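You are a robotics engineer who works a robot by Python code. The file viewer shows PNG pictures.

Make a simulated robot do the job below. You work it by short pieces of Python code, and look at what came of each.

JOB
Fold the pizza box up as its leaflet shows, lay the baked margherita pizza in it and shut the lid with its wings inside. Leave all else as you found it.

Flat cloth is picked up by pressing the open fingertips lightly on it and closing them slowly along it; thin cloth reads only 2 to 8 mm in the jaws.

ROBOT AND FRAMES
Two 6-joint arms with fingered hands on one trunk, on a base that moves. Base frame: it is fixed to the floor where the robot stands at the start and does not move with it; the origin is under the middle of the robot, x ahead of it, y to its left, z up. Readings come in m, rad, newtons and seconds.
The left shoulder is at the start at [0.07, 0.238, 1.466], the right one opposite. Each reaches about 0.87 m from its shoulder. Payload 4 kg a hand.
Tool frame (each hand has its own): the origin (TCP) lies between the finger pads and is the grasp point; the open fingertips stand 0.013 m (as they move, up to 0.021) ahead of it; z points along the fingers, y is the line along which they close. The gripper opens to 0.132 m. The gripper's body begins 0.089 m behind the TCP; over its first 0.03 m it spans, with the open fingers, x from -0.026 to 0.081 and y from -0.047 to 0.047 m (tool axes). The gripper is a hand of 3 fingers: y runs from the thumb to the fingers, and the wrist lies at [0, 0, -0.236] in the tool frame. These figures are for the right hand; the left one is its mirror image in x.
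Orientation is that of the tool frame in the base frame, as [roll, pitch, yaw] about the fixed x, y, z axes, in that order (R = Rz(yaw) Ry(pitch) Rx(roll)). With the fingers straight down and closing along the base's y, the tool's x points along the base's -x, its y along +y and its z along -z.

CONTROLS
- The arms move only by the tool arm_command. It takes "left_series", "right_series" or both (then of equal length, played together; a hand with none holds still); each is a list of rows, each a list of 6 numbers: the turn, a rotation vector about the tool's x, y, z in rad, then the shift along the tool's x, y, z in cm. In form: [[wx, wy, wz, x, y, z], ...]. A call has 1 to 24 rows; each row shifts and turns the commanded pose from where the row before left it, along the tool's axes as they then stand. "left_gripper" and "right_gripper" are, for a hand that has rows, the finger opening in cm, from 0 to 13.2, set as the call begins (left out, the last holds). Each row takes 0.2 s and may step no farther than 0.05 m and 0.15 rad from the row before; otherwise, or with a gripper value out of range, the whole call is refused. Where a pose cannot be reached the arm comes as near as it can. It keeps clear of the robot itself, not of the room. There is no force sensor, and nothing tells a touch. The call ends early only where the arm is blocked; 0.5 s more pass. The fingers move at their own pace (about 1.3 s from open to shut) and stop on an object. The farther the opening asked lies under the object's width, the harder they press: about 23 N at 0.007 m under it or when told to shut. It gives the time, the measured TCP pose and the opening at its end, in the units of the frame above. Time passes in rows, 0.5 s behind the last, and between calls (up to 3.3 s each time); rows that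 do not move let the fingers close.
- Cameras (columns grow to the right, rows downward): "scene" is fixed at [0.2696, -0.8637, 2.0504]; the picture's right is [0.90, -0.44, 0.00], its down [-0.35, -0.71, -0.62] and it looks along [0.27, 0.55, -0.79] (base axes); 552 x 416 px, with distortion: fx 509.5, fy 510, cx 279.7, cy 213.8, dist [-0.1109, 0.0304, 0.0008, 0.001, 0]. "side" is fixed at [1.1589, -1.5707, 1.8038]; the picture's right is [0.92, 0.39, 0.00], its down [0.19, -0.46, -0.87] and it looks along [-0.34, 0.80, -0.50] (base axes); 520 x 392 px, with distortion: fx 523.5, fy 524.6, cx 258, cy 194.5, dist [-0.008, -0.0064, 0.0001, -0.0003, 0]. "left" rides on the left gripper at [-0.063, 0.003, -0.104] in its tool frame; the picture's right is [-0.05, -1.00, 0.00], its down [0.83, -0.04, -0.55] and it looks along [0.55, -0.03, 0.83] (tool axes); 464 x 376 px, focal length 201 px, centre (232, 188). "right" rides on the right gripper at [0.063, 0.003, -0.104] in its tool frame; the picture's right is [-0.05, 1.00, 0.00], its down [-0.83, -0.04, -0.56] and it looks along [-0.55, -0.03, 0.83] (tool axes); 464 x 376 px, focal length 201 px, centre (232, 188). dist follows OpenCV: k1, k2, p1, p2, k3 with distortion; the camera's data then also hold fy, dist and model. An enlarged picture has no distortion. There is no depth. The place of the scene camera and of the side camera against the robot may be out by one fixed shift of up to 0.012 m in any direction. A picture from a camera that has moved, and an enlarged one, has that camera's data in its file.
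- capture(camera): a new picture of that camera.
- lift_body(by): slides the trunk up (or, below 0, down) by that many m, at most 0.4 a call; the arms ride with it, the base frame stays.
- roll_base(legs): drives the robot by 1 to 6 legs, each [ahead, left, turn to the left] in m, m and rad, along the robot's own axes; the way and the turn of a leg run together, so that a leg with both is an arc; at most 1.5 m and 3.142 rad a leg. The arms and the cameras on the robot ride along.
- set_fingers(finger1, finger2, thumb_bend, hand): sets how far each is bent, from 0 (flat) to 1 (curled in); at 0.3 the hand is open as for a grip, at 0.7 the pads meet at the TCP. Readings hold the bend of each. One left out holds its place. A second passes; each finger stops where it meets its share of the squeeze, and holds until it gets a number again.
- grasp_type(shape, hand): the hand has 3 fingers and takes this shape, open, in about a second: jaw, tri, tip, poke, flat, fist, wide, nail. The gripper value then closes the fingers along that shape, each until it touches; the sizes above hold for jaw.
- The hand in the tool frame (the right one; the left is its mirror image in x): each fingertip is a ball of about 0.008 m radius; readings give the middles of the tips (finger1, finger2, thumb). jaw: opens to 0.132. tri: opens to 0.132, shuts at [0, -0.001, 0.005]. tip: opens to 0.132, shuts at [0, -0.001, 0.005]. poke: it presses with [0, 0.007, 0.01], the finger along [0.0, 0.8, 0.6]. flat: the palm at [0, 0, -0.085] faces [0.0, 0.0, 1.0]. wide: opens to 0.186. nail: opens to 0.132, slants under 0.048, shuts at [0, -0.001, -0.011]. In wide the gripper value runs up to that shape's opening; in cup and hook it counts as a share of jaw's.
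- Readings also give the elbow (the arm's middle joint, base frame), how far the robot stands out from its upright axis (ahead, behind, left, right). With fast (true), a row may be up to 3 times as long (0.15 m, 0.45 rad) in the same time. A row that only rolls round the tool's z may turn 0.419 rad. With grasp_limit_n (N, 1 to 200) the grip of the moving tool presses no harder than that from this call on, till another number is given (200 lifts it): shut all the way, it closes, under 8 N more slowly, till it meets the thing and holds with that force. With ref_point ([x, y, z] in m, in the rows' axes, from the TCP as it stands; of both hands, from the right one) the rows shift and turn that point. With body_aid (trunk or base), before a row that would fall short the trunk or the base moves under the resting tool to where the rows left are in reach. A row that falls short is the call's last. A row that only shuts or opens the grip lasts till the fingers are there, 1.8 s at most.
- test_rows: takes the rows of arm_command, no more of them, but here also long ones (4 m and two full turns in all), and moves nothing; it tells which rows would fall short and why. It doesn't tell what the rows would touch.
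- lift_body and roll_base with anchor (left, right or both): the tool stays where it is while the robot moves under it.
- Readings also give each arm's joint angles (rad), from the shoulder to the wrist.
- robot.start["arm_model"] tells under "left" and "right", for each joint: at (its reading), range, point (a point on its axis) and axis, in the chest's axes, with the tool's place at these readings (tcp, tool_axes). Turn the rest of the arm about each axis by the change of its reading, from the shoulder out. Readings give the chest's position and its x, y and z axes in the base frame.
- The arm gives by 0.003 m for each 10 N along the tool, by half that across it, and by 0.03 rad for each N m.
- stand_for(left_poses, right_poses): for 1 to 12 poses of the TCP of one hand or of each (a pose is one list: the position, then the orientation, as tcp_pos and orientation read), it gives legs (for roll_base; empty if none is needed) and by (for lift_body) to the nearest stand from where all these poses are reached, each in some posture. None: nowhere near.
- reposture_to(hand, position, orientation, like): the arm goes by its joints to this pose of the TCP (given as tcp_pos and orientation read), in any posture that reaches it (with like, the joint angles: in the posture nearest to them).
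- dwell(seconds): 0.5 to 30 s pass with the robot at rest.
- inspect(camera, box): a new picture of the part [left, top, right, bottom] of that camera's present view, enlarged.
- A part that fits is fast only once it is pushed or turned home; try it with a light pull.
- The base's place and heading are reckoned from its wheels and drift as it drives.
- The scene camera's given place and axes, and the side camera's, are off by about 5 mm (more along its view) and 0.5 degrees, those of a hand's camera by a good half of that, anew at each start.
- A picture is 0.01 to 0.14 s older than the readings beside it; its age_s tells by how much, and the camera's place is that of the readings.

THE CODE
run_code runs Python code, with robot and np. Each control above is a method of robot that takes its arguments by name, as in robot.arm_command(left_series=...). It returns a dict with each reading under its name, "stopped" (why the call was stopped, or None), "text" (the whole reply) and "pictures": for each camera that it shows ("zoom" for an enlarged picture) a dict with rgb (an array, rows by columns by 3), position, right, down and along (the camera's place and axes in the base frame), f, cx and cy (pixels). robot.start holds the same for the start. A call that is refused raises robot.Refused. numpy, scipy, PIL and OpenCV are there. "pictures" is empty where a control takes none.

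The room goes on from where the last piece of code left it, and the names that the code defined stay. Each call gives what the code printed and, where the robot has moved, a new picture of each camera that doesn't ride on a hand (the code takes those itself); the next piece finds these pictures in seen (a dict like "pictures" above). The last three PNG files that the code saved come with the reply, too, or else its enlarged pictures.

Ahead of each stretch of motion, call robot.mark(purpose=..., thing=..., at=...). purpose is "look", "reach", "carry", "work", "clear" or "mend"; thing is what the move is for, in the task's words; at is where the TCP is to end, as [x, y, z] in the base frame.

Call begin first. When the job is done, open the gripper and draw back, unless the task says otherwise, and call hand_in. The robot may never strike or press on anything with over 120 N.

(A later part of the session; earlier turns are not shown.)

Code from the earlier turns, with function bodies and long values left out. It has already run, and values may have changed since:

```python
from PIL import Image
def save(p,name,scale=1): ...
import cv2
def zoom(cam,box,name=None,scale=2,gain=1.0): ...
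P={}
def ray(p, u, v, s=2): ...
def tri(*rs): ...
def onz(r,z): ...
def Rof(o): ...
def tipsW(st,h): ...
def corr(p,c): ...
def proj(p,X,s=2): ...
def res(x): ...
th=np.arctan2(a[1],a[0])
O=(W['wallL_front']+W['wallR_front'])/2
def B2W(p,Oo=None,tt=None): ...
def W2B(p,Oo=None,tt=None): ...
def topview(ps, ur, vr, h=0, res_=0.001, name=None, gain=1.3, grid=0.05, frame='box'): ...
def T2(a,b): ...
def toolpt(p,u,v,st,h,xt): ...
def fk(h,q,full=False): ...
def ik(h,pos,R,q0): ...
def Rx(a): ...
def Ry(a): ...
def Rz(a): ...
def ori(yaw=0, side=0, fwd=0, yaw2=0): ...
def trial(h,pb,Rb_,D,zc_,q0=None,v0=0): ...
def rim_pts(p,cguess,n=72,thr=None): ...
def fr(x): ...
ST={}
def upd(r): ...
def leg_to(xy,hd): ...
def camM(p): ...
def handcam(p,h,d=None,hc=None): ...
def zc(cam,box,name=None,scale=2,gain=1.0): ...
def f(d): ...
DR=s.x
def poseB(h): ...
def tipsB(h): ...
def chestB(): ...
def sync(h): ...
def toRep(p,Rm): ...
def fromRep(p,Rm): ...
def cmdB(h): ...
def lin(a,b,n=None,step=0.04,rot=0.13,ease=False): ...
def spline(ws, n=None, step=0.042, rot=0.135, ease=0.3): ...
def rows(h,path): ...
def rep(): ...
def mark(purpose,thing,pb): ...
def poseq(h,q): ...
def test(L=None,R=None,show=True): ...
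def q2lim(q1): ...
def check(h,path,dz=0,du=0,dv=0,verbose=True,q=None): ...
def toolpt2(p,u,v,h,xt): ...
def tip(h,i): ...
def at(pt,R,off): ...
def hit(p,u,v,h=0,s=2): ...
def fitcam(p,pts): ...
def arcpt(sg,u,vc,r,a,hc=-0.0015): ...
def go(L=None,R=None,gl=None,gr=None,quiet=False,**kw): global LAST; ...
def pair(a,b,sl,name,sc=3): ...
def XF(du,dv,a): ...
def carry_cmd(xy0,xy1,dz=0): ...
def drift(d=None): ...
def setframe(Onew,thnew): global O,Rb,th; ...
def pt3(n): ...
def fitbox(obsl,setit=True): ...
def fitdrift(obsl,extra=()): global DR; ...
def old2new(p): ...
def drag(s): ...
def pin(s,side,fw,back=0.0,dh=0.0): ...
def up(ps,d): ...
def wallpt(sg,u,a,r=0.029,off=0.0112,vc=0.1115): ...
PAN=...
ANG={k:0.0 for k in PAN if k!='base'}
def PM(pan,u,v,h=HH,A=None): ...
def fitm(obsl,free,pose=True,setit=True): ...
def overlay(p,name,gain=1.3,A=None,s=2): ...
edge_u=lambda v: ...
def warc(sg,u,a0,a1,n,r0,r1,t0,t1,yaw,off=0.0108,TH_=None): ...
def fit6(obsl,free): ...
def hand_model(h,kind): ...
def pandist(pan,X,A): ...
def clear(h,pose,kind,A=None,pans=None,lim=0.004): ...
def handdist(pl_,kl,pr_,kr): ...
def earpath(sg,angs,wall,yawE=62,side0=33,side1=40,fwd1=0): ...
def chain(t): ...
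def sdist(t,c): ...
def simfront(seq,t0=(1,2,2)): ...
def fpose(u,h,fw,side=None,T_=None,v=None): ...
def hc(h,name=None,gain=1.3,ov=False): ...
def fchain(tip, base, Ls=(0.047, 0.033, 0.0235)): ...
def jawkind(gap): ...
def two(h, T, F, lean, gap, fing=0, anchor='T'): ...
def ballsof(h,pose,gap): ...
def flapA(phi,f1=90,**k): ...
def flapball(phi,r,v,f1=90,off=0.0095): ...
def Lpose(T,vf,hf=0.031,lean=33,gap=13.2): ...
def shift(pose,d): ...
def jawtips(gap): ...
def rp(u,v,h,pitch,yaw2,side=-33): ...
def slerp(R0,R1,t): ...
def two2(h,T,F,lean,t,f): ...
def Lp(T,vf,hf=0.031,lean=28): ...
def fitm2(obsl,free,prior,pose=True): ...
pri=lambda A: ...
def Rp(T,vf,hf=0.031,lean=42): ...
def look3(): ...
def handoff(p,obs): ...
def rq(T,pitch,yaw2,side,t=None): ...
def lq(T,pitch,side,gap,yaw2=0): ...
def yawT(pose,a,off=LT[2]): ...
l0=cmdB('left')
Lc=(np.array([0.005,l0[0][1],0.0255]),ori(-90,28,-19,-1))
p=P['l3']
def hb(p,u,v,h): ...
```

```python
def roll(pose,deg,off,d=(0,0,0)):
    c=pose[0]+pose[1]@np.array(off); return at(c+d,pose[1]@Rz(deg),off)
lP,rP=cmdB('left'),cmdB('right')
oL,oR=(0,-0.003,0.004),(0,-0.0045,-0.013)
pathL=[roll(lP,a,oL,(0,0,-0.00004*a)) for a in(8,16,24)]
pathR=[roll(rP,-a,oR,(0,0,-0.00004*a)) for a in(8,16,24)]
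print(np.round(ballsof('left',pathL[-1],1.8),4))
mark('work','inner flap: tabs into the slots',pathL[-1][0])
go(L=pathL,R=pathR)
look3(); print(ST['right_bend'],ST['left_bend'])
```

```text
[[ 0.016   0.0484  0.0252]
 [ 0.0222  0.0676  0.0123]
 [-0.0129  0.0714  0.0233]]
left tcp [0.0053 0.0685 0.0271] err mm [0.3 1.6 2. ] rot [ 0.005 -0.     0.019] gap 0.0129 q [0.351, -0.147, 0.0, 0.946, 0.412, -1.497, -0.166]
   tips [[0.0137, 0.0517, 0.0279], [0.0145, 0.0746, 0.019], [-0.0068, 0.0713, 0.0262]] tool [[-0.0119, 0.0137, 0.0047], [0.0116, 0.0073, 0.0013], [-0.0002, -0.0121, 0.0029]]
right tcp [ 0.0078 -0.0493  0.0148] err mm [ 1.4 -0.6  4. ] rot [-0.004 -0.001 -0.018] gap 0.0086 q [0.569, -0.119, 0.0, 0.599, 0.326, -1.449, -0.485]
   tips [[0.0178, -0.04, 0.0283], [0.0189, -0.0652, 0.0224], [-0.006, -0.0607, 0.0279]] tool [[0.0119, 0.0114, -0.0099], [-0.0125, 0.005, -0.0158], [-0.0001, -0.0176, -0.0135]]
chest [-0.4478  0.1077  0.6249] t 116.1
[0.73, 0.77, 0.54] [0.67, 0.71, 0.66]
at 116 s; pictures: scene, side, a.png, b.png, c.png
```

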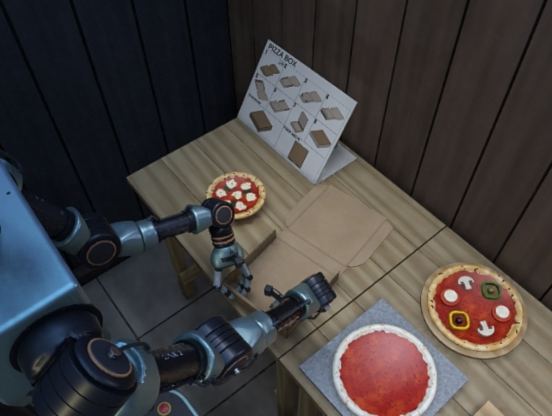

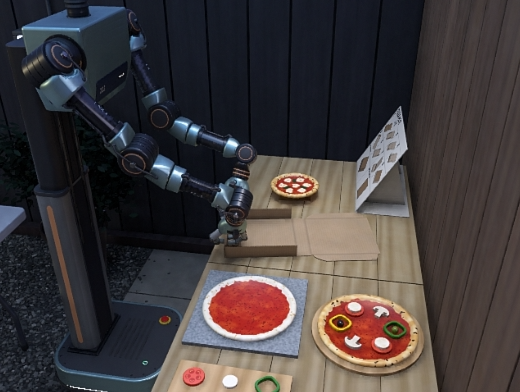

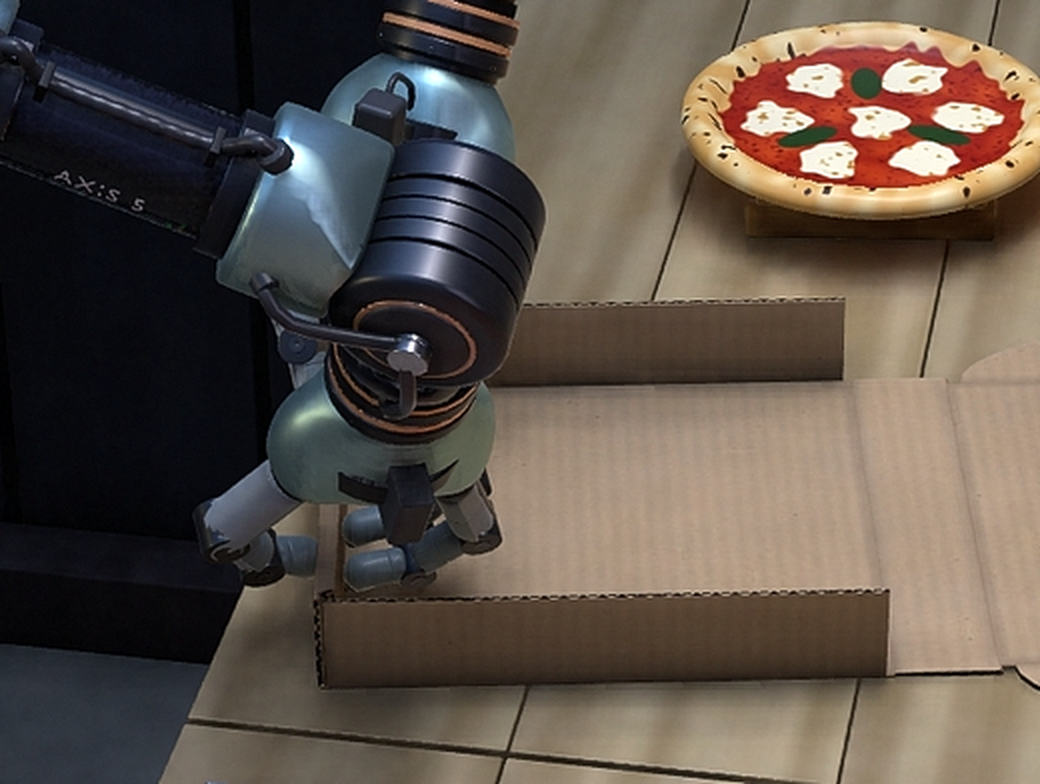

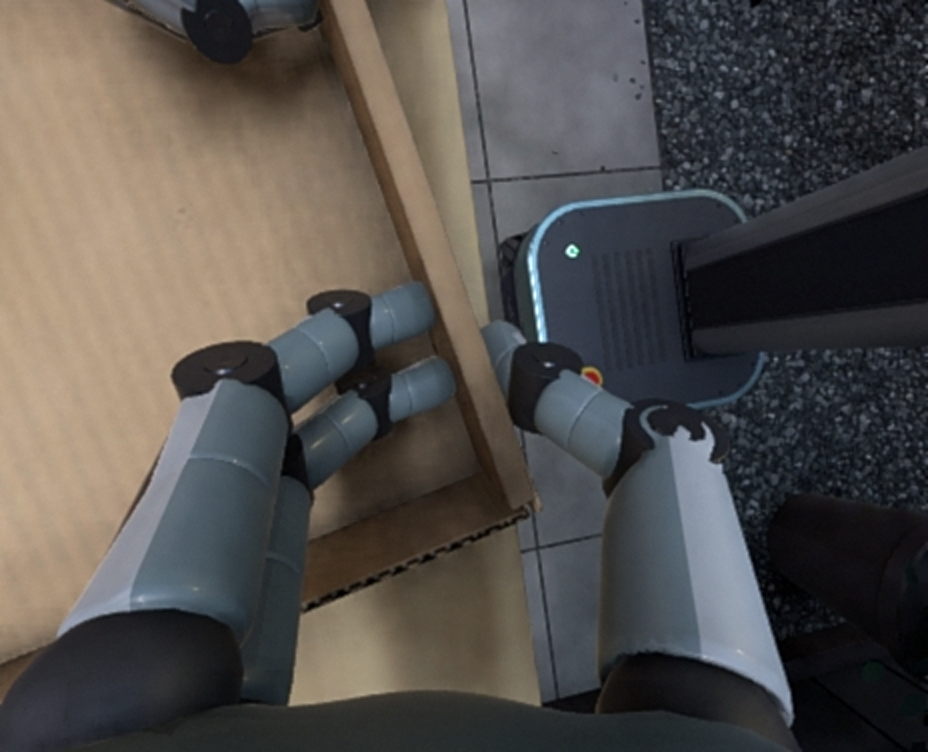

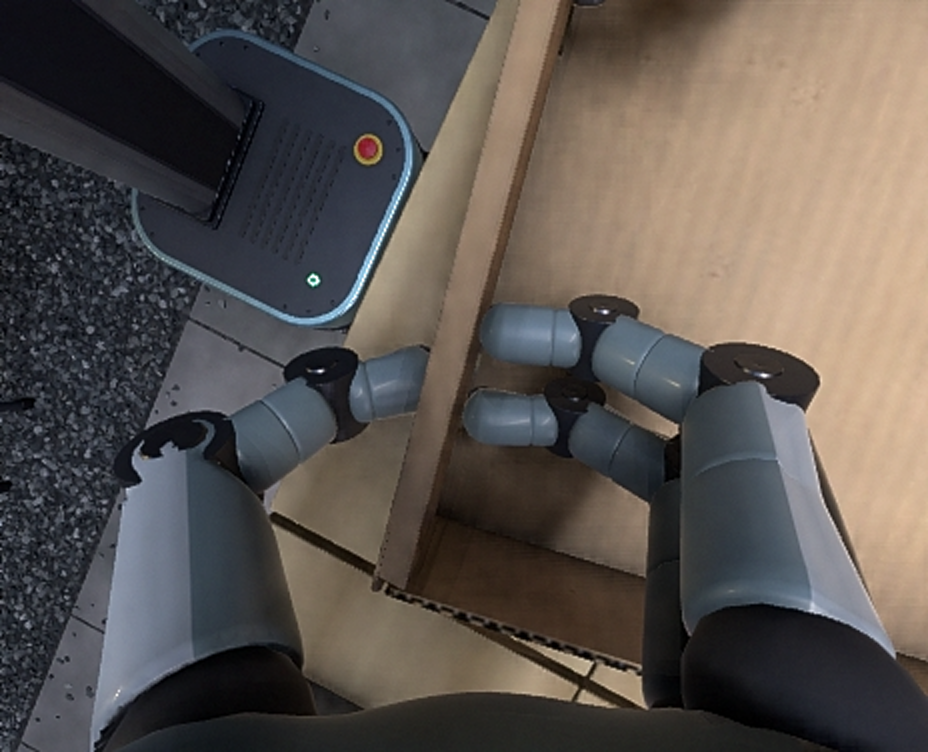

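```python
P['r2']=zc('right',[245,0,315,60],'a.png',2,1.7)
P['d2']=zc('side',[216,238,246,262],'b.png',2,2.0)
P['s2']=zc('scene',[290,160,350,205],'c.png',2,1.4)
```

```text
at 116 s; pictures: a.png, b.png, c.png
```

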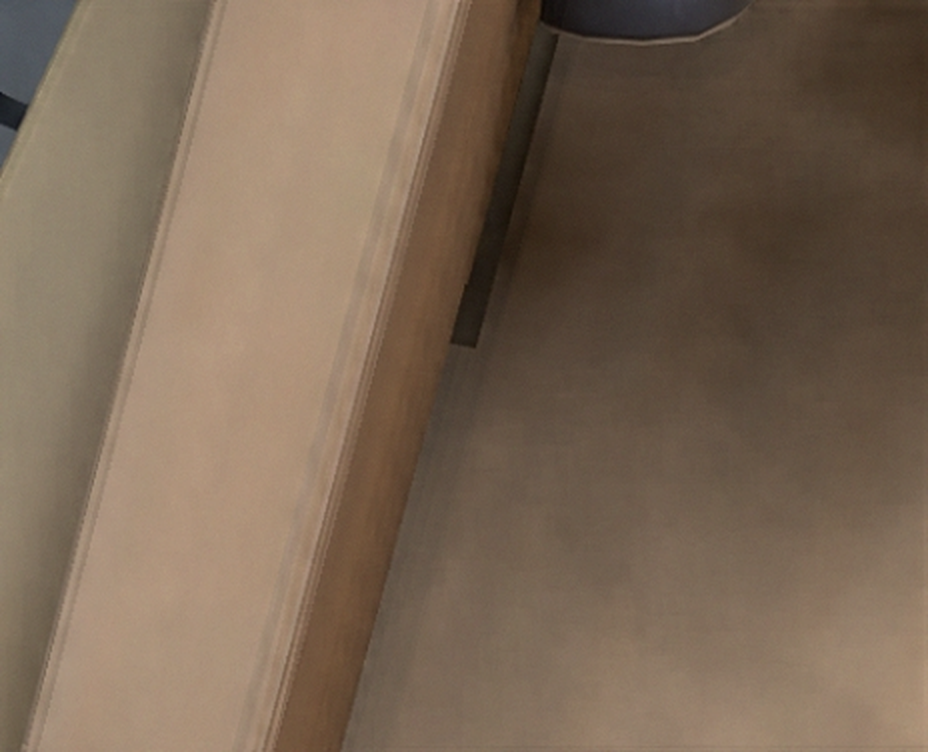

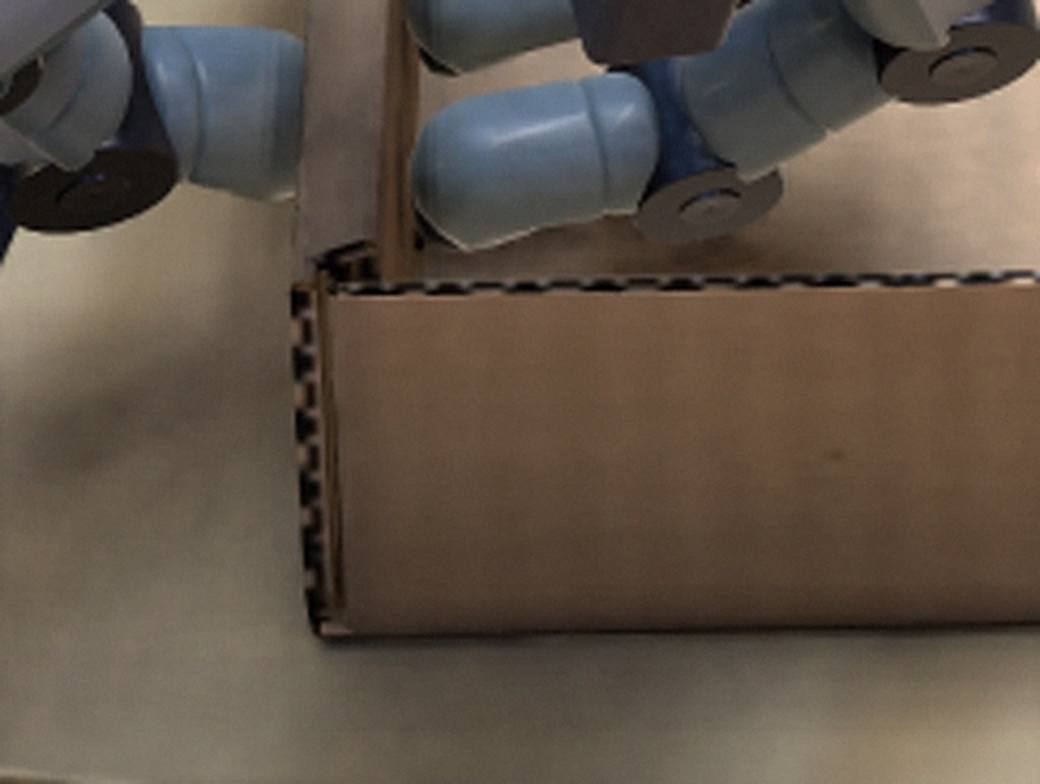

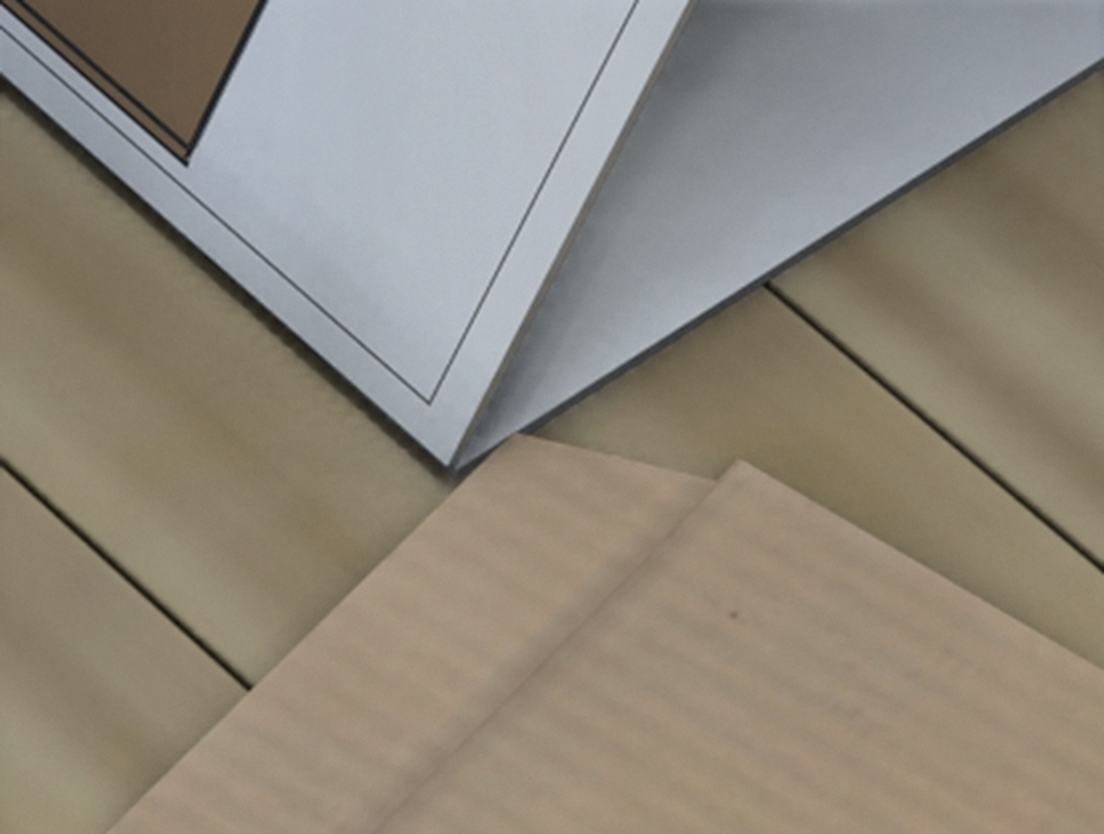

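```python
def moveB(pose,d=(0,0,0),yaw=0,c=(0,0,0)):
    c=np.array(c,float); return (Rz(yaw)@(pose[0]-c)+c+d,Rz(yaw)@pose[1])
seq=[(16,0.25),(8,0.5),(0,0.75),(-8,1.0)]
pathL=[moveB(roll(lP,a,oL,(0,0,-0.001-0.002*t)),(-0.005*t,-0.002*t,0),-2.5*t) for a,t in seq]
pathR=[moveB(roll(rP,-a,oR,(0,0,-0.001-0.001*t)),(-0.005*t,-0.002*t,0),-2.5*t) for a,t in seq]
mark('work','inner flap: tabs into the slots',pathL[-1][0])
go(L=pathL,R=pathR)
P['r2']=zc('right',[170,0,290,150],'a.png',2,1.7)
P['d2']=zc('side',[216,238,246,262],'b.png',2,2.0)
P['l']=hc('left','c.png',1.4)
```

```text
left tcp [0.0036 0.067  0.025 ] err mm [0.7 0.9 2.7] rot [-0.006 -0.002 -0.   ] gap 0.0135 q [0.377, -0.148, 0.0, 0.902, 0.407, -1.506, 0.332]
   tips [[0.0119, 0.0551, 0.0248], [0.0107, 0.0776, 0.0135], [-0.0084, 0.0647, 0.0273]] tool [[-0.0123, 0.0069, 0.003], [0.0124, 0.0116, 0.0025], [-0.0002, -0.0121, 0.0029]]
right tcp [ 0.0037 -0.0522  0.0131] err mm [4.6 0.9 4.4] rot [ 0.005 -0.015  0.009] gap 0.0096 q [0.511, -0.108, 0.0, 0.689, 0.342, -1.466, 0.08]
   tips [[0.0151, -0.0482, 0.0253], [0.0147, -0.0714, 0.0158], [-0.0082, -0.0559, 0.0304]] tool [[0.0116, 0.0061, -0.011], [-0.0124, 0.0132, -0.0129], [-0.0003, -0.0156, -0.0145]]
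chest [-0.4481  0.1088  0.625 ] t 117.5
at 117 s; pictures: scene, side, a.png, b.png, c.png
```

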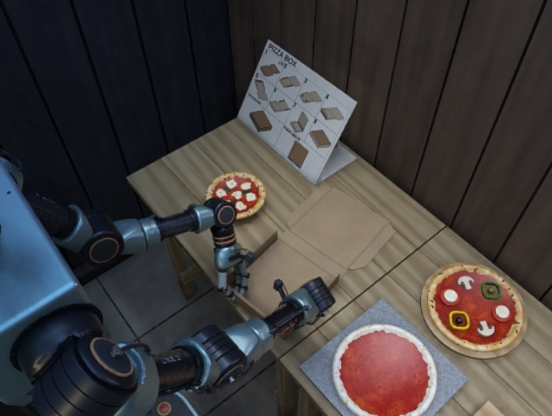

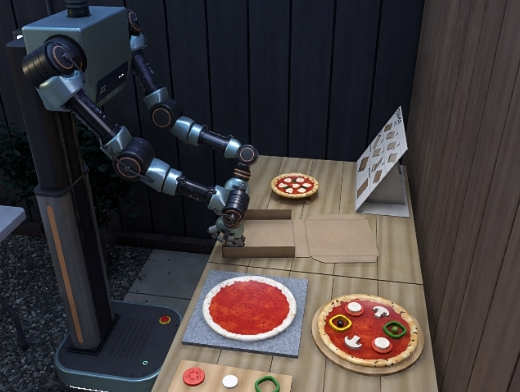

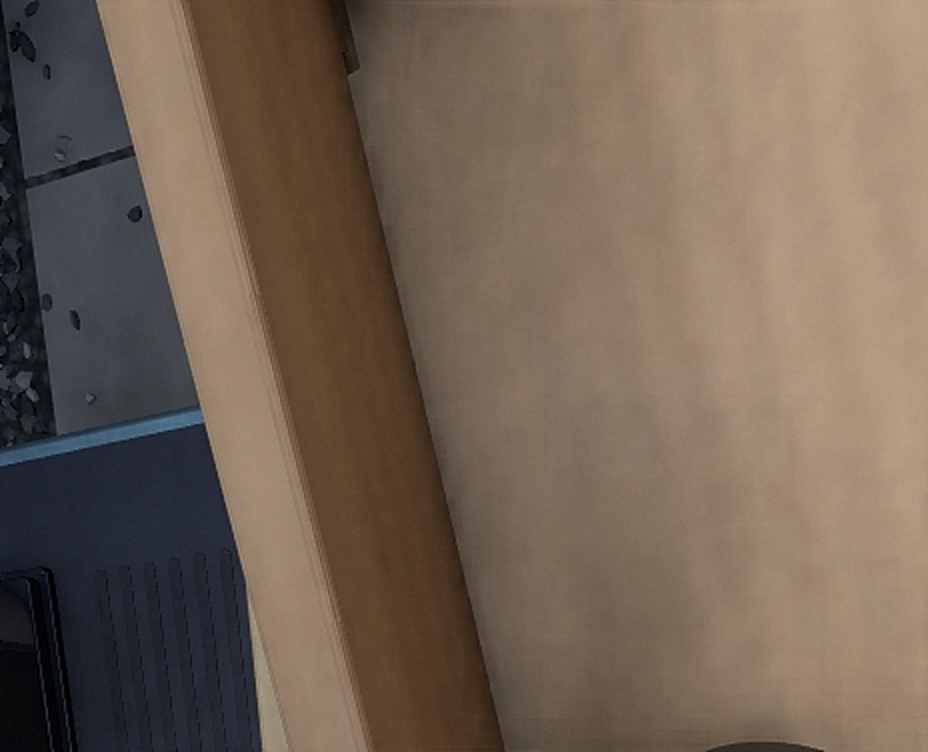

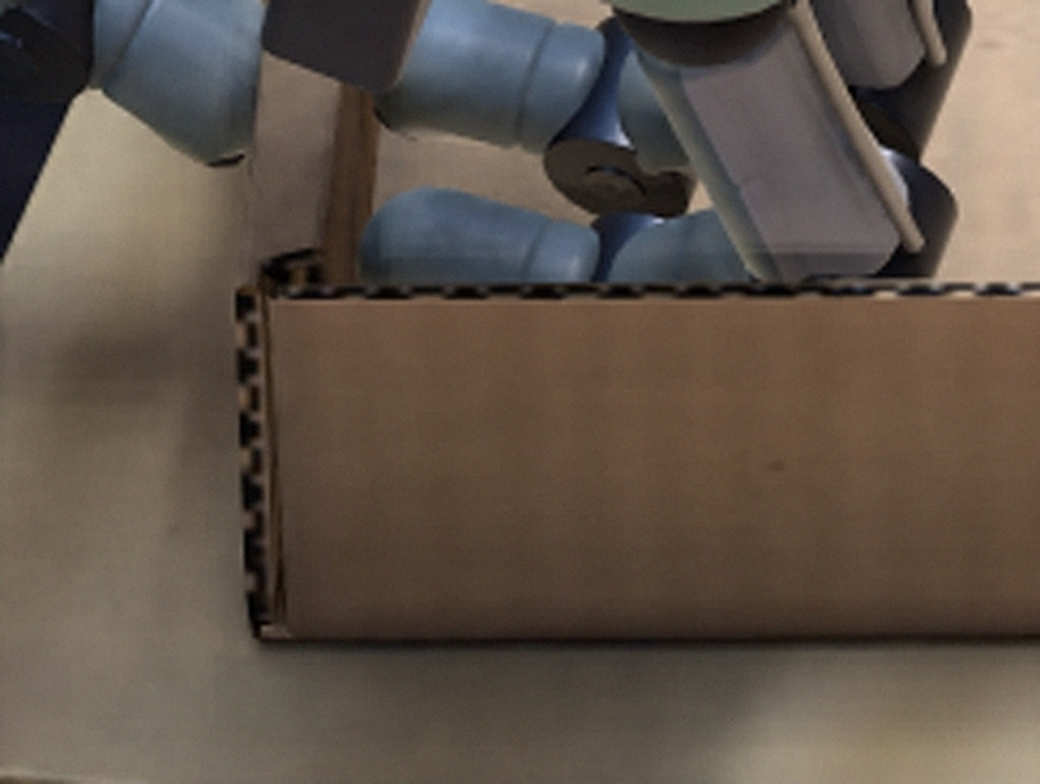

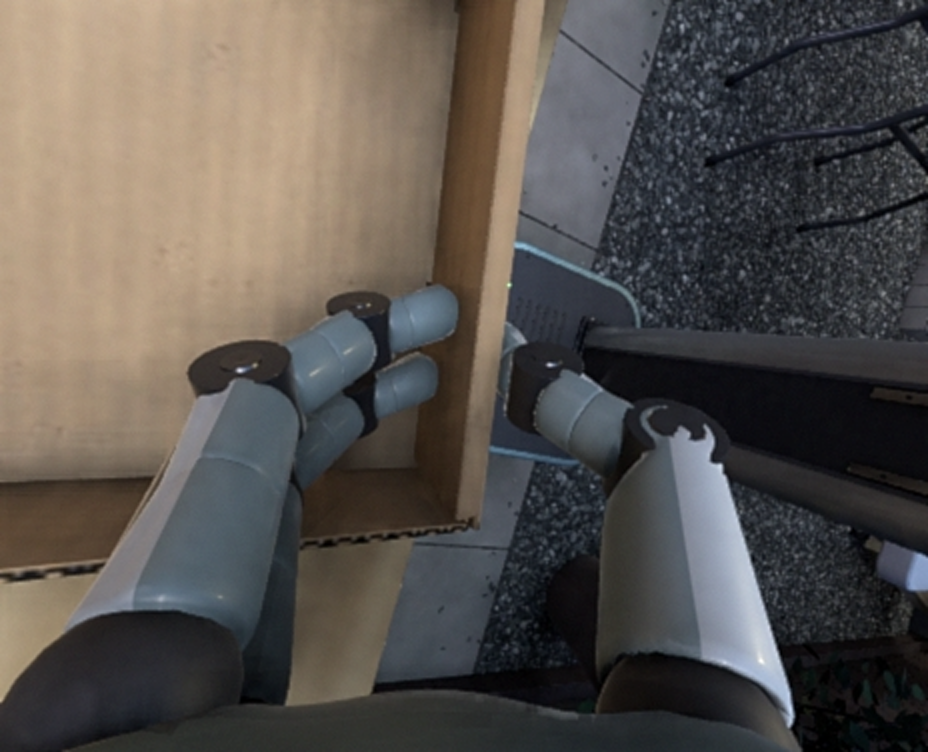

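```python
P['r2']=zc('right',[205,0,245,32],'a.png',2,2.0)
P['l2']=zc('left',[212,0,246,28],'b.png',2,2.0)
P['l3']=zc('left',[195,205,265,275],'c.png',2,2.0)
```

```text
at 117 s; pictures: a.png, b.png, c.png
```

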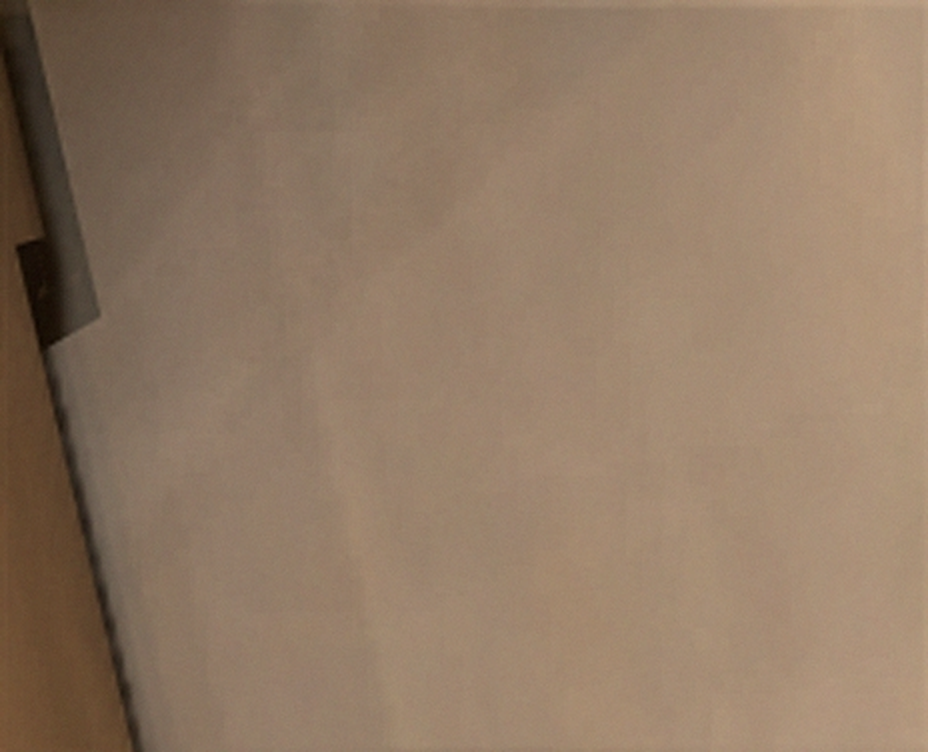

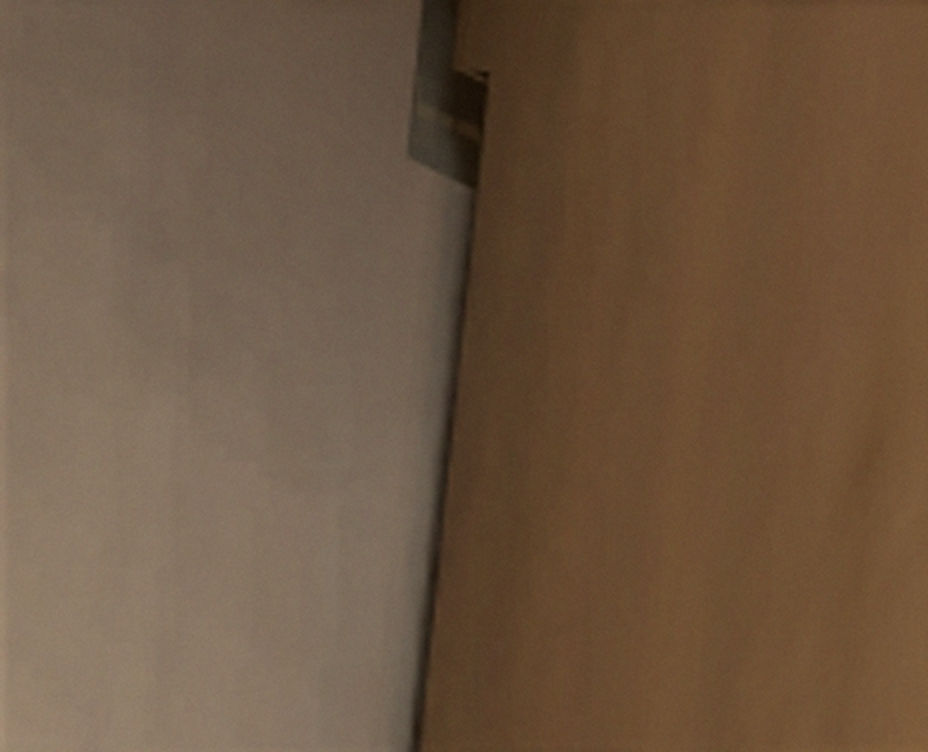

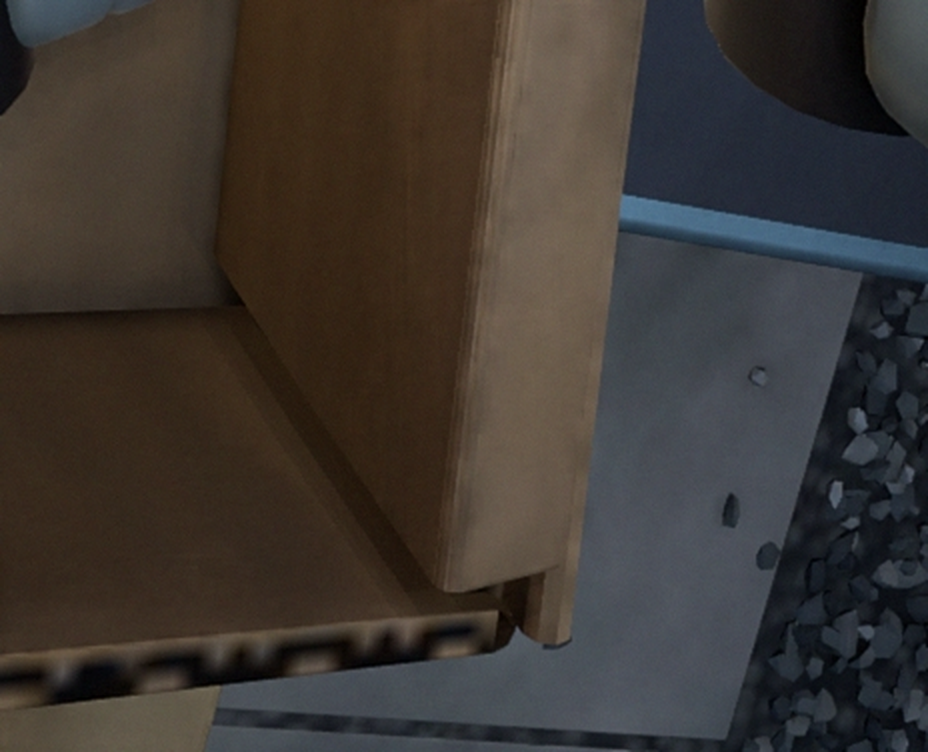

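```python
l0,r0=cmdB('left'),cmdB('right')
l1=shift(l0,[0,0,0.002]); r1=shift(r0,[0.004,0.0,0.003])
mark('work','inner flap: check that the tabs hold',l1[0])
go(L=[l1]*3,R=[r1]*3,gl=2.2,gr=1.7)
P['r2']=zc('right',[185,0,245,48],'a.png',2,2.0)
P['d2']=zc('side',[216,238,246,262],'b.png',2,2.0)
P['l2']=zc('left',[205,0,255,40],'c.png',2,2.0)
```

```text
left tcp [0.0041 0.0655 0.0238] err mm [ 1.2 -0.6 -0.5] rot [-0.001  0.002  0.003] gap 0.0218 q [0.379, -0.15, 0.0, 0.897, 0.405, -1.506, 0.339]
   tips [[0.022, 0.0544, 0.0173], [0.0156, 0.0756, 0.0081], [-0.0164, 0.0618, 0.0288]] tool [[-0.0114, 0.0183, 0.0048], [0.0125, 0.0174, 0.0049], [-0.0005, -0.021, 0.004]]
right tcp [ 0.0019 -0.0528  0.0117] err mm [-1.3  0.3  0. ] rot [ 0.002  0.001 -0.002] gap 0.0142 q [0.522, -0.108, 0.0, 0.672, 0.34, -1.468, 0.094]
   tips [[0.0162, -0.0485, 0.0234], [0.0142, -0.0716, 0.0139], [-0.0141, -0.0548, 0.0287]] tool [[0.0127, 0.0087, -0.0111], [-0.0116, 0.0146, -0.0127], [-0.0005, -0.0197, -0.0126]]
chest [-0.4471  0.108   0.6251] t 119.1
at 119 s; pictures: scene, side, a.png, b.png, c.png
```

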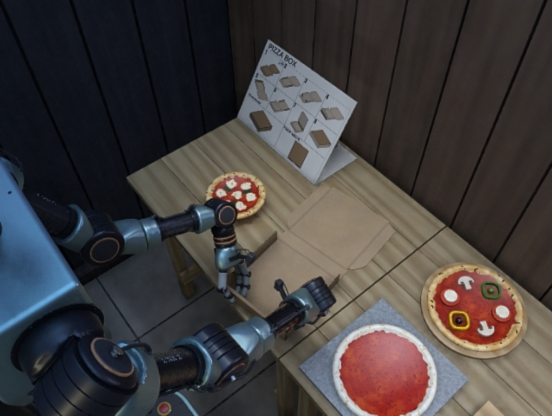

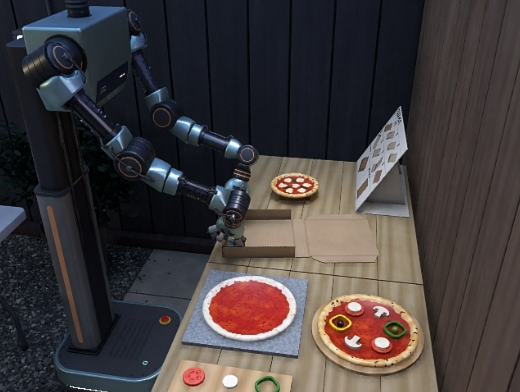

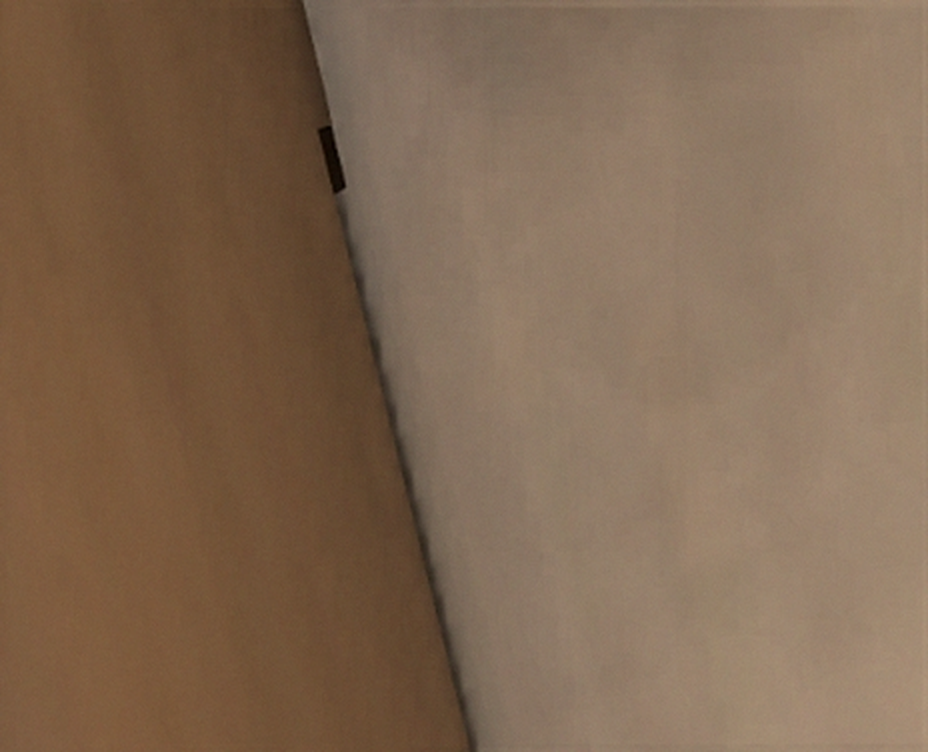

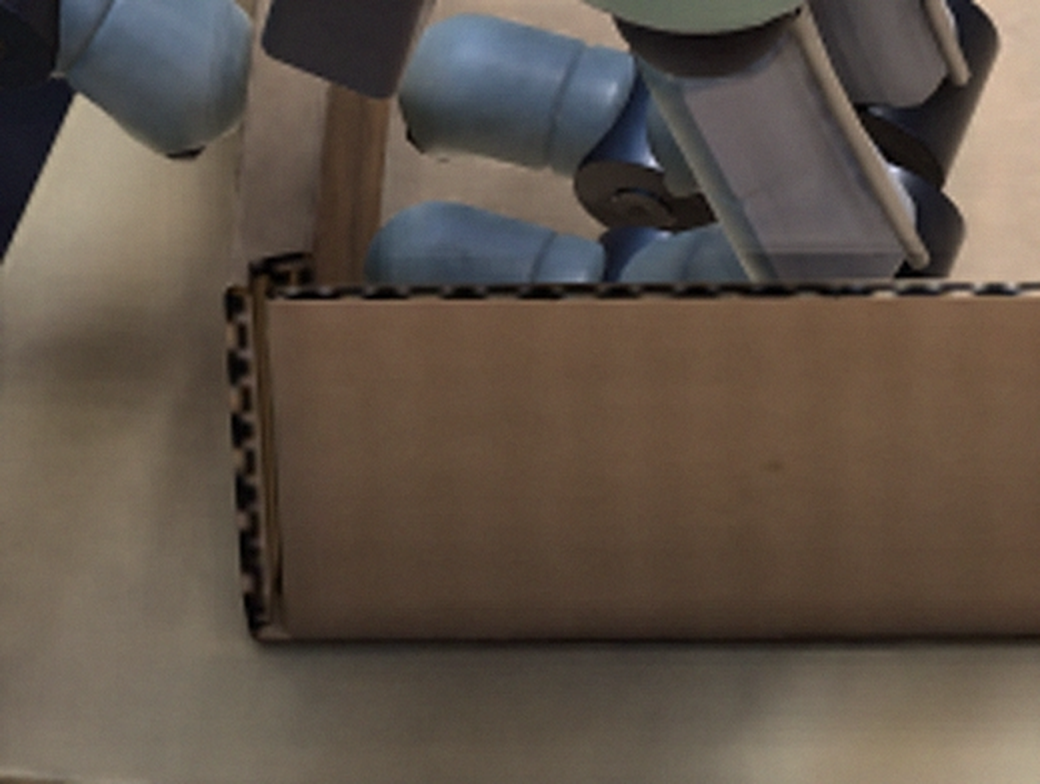

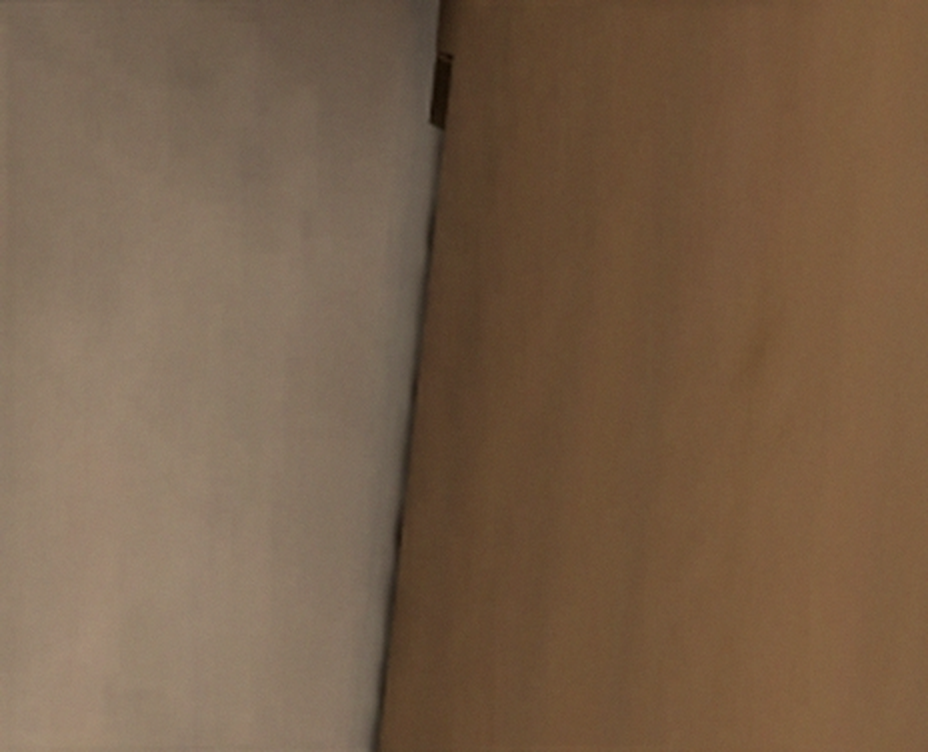

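```python
P['d']=zc('side',[190,170,310,270],'a.png',2,1.5)
P['s']=zc('scene',[180,160,420,380],'b.png',2,1.3)
print(ST['robot x, y, heading'],ST['trunk travel left (down, up)'],ST['stands out'])
```

```text
[0.0106, -0.3627, 0.228] [-0.872, 0.068] [0.587, 0.271, 0.3, 0.298]
at 119 s; pictures: a.png, b.png
```

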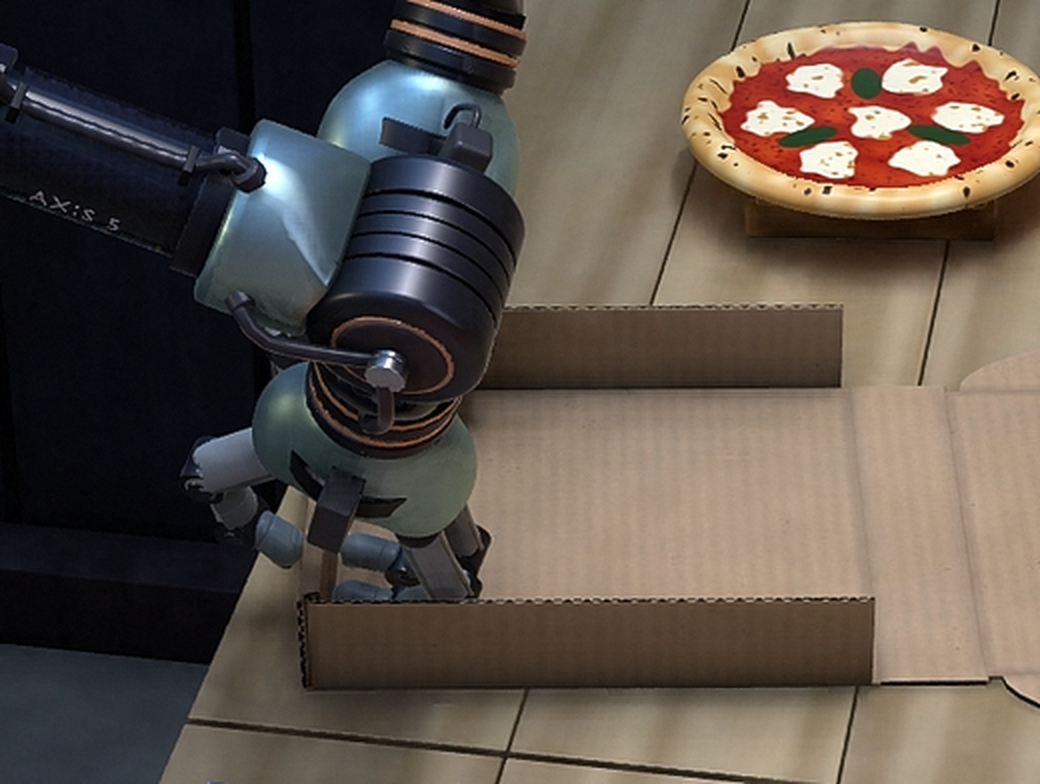

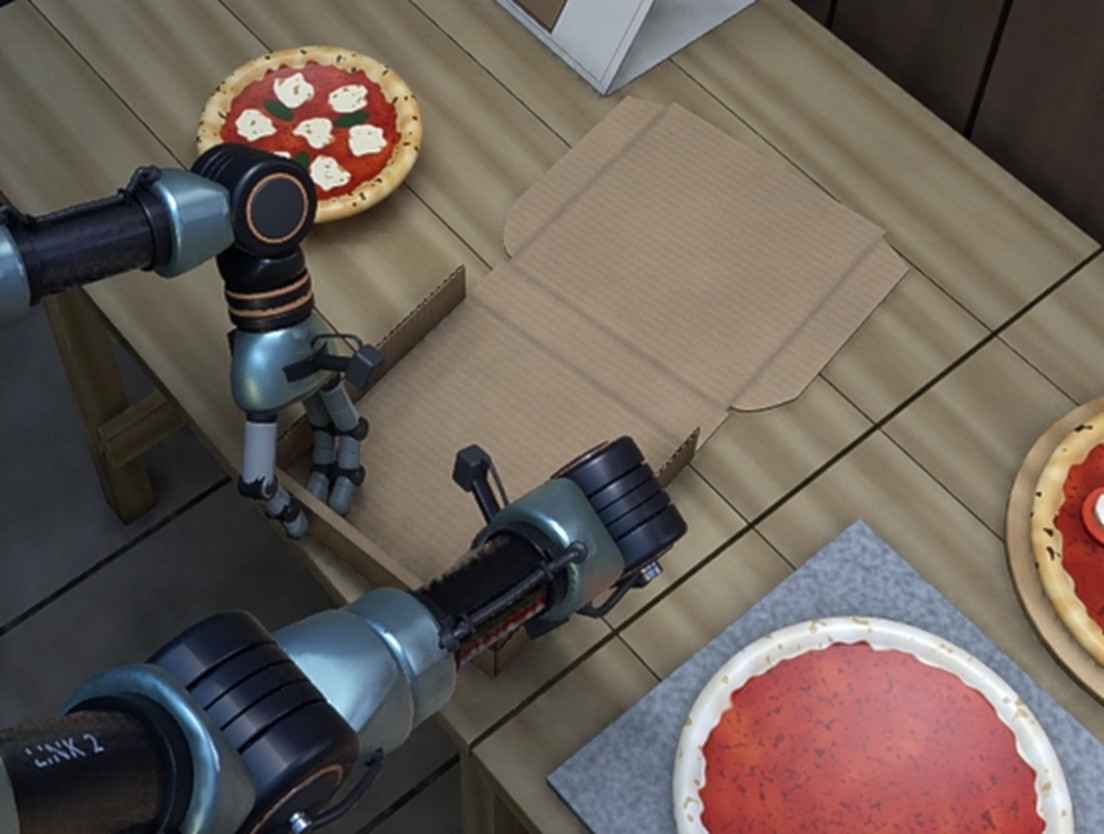

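```python
import inspect as _i
print(O,np.degrees(th),DR,ANG)
print(PAN)
```

```text
[ 0.4682 -0.2806  0.8023] 24.237589312693476 [ 0.001   0.0026 -0.0009  0.0151] {'wR': np.float64(90.42941436744816), 'wL': np.float64(86.87610631670934), 'eR': 90, 'eL': 90, 'f1': np.float64(91.26703760330926), 'f2': np.float64(83.23717224694738), 'f3': np.float64(83.2116601204264), 'bk': 0.0, 'lid': 0.0, 'gR': 0.0, 'gL': 0.0}
{'base': (None, None, None, [(-0.002, -0.1115), (-0.002, 0.1115), (0.229, 0.1115), (0.229, -0.1115)]), 'wR': ('base', (0, -0.1115), (-1, 0, 0), [(0, -0.1115), (0, -0.1542), (0.2267, -0.1542), (0.2267, -0.1115)]), 'wL': ('base', (0, 0.1115), (1, 0, 0), [(0, 0.1115), (0, 0.1542), (0.2267, 0.1542), (0.2267, 0.1115)]), 'eR': ('wR', (0, 0), (0, 1, 0), [(0, -0.115), (-0.0553, -0.115), (-0.0553, -0.1429), (-0.0357, -0.1526), (0, -0.1526)]), 'eL': ('wL', (0, 0), (0, 1, 0), [(0, 0.115), (-0.0553, 0.115), (-0.0553, 0.1429), (-0.0357, 0.1526), (0, 0.1526)]), 'f1': ('base', (-0.002, 0), (0, 1, 0), [(-0.002, -0.1123), (-0.0467, -0.1123), (-0.0467, 0.1123), (-0.002, 0.1123)]), 'f2': ('f1', (-0.0455, 0), (0, 1, 0), [(-0.0455, -0.109), (-0.052, -0.109), (-0.052, 0.109), (-0.0455, 0.109)]), 'f3': ('f2', (-0.052, 0), (0, 1, 0), [(-0.052, -0.1085), (-0.0935, -0.1056), (-0.0935, -0.079), (-0.0965, -0.0775), (-0.0965, -0.046), (-0.0935, -0.044), (-0.0935, 0.044), (-0.0965, 0.046), (-0.0965, 0.0775), (-0.0935, 0.079), (-0.0935, 0.1056), (-0.052, 0.1085)]), 'bk': ('base', (0.229, 0), (0, -1, 0), [(0.229, -0.1115), (0.274, -0.1115), (0.274, 0.1115), (0.229, 0.1115)]), 'lid': ('bk', (0.274, 0), (0, -1, 0), [(0.274, -0.1075), (0.4965, -0.1075), (0.4965, 0.1075), (0.274, 0.1075)]), 'gR': ('lid', (0, -0.1065), (-1, 0, 0), [(0.28, -0.1075), (0.283, -0.118), (0.296, -0.13), (0.318, -0.1417), (0.4767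, -0.1417), (0.49, -0.1075)]), 'gL': ('lid', (0, 0.1065), (1, 0, 0), [(0.28, 0.1075), (0.283, 0.118), (0.296, 0.13), (0.318, 0.1417), (0.4767, 0.1417), (0.49, 0.1075)])}
at 119 s; pictures: none, as the robot has not moved
```

```python
for c in ('scene','side'):
    p=robot.capture(camera=c)['pictures'][c]
    Image.fromarray(cv2.resize(np.clip(p['rgb'].astype(float)*1.2,0,255).astype(np.uint8),None,fx=2,fy=2,interpolation=cv2.INTER_CUBIC)).save(c+'.png')
rep()
```

```text
left tcp [0.0041 0.0655 0.0238] err mm [ 1.2 -0.6 -0.5] rot [-0.001  0.002  0.003] gap 0.0218 q [0.379, -0.15, 0.0, 0.897, 0.405, -1.506, 0.339]
   tips [[0.022, 0.0544, 0.0173], [0.0156, 0.0756, 0.0081], [-0.0164, 0.0618, 0.0288]] tool [[-0.0114, 0.0183, 0.0048], [0.0125, 0.0174, 0.0049], [-0.0005, -0.021, 0.004]]
right tcp [ 0.0019 -0.0528  0.0117] err mm [-1.3  0.3  0. ] rot [ 0.002  0.001 -0.002] gap 0.0142 q [0.522, -0.108, 0.0, 0.672, 0.34, -1.468, 0.094]
   tips [[0.0162, -0.0485, 0.0234], [0.0142, -0.0716, 0.0139], [-0.0141, -0.0548, 0.0287]] tool [[0.0127, 0.0087, -0.0111], [-0.0116, 0.0146, -0.0127], [-0.0005, -0.0197, -0.0126]]
chest [-0.4471  0.108   0.6251] t 119.1
at 119 s; pictures: scene.png, side.png
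```

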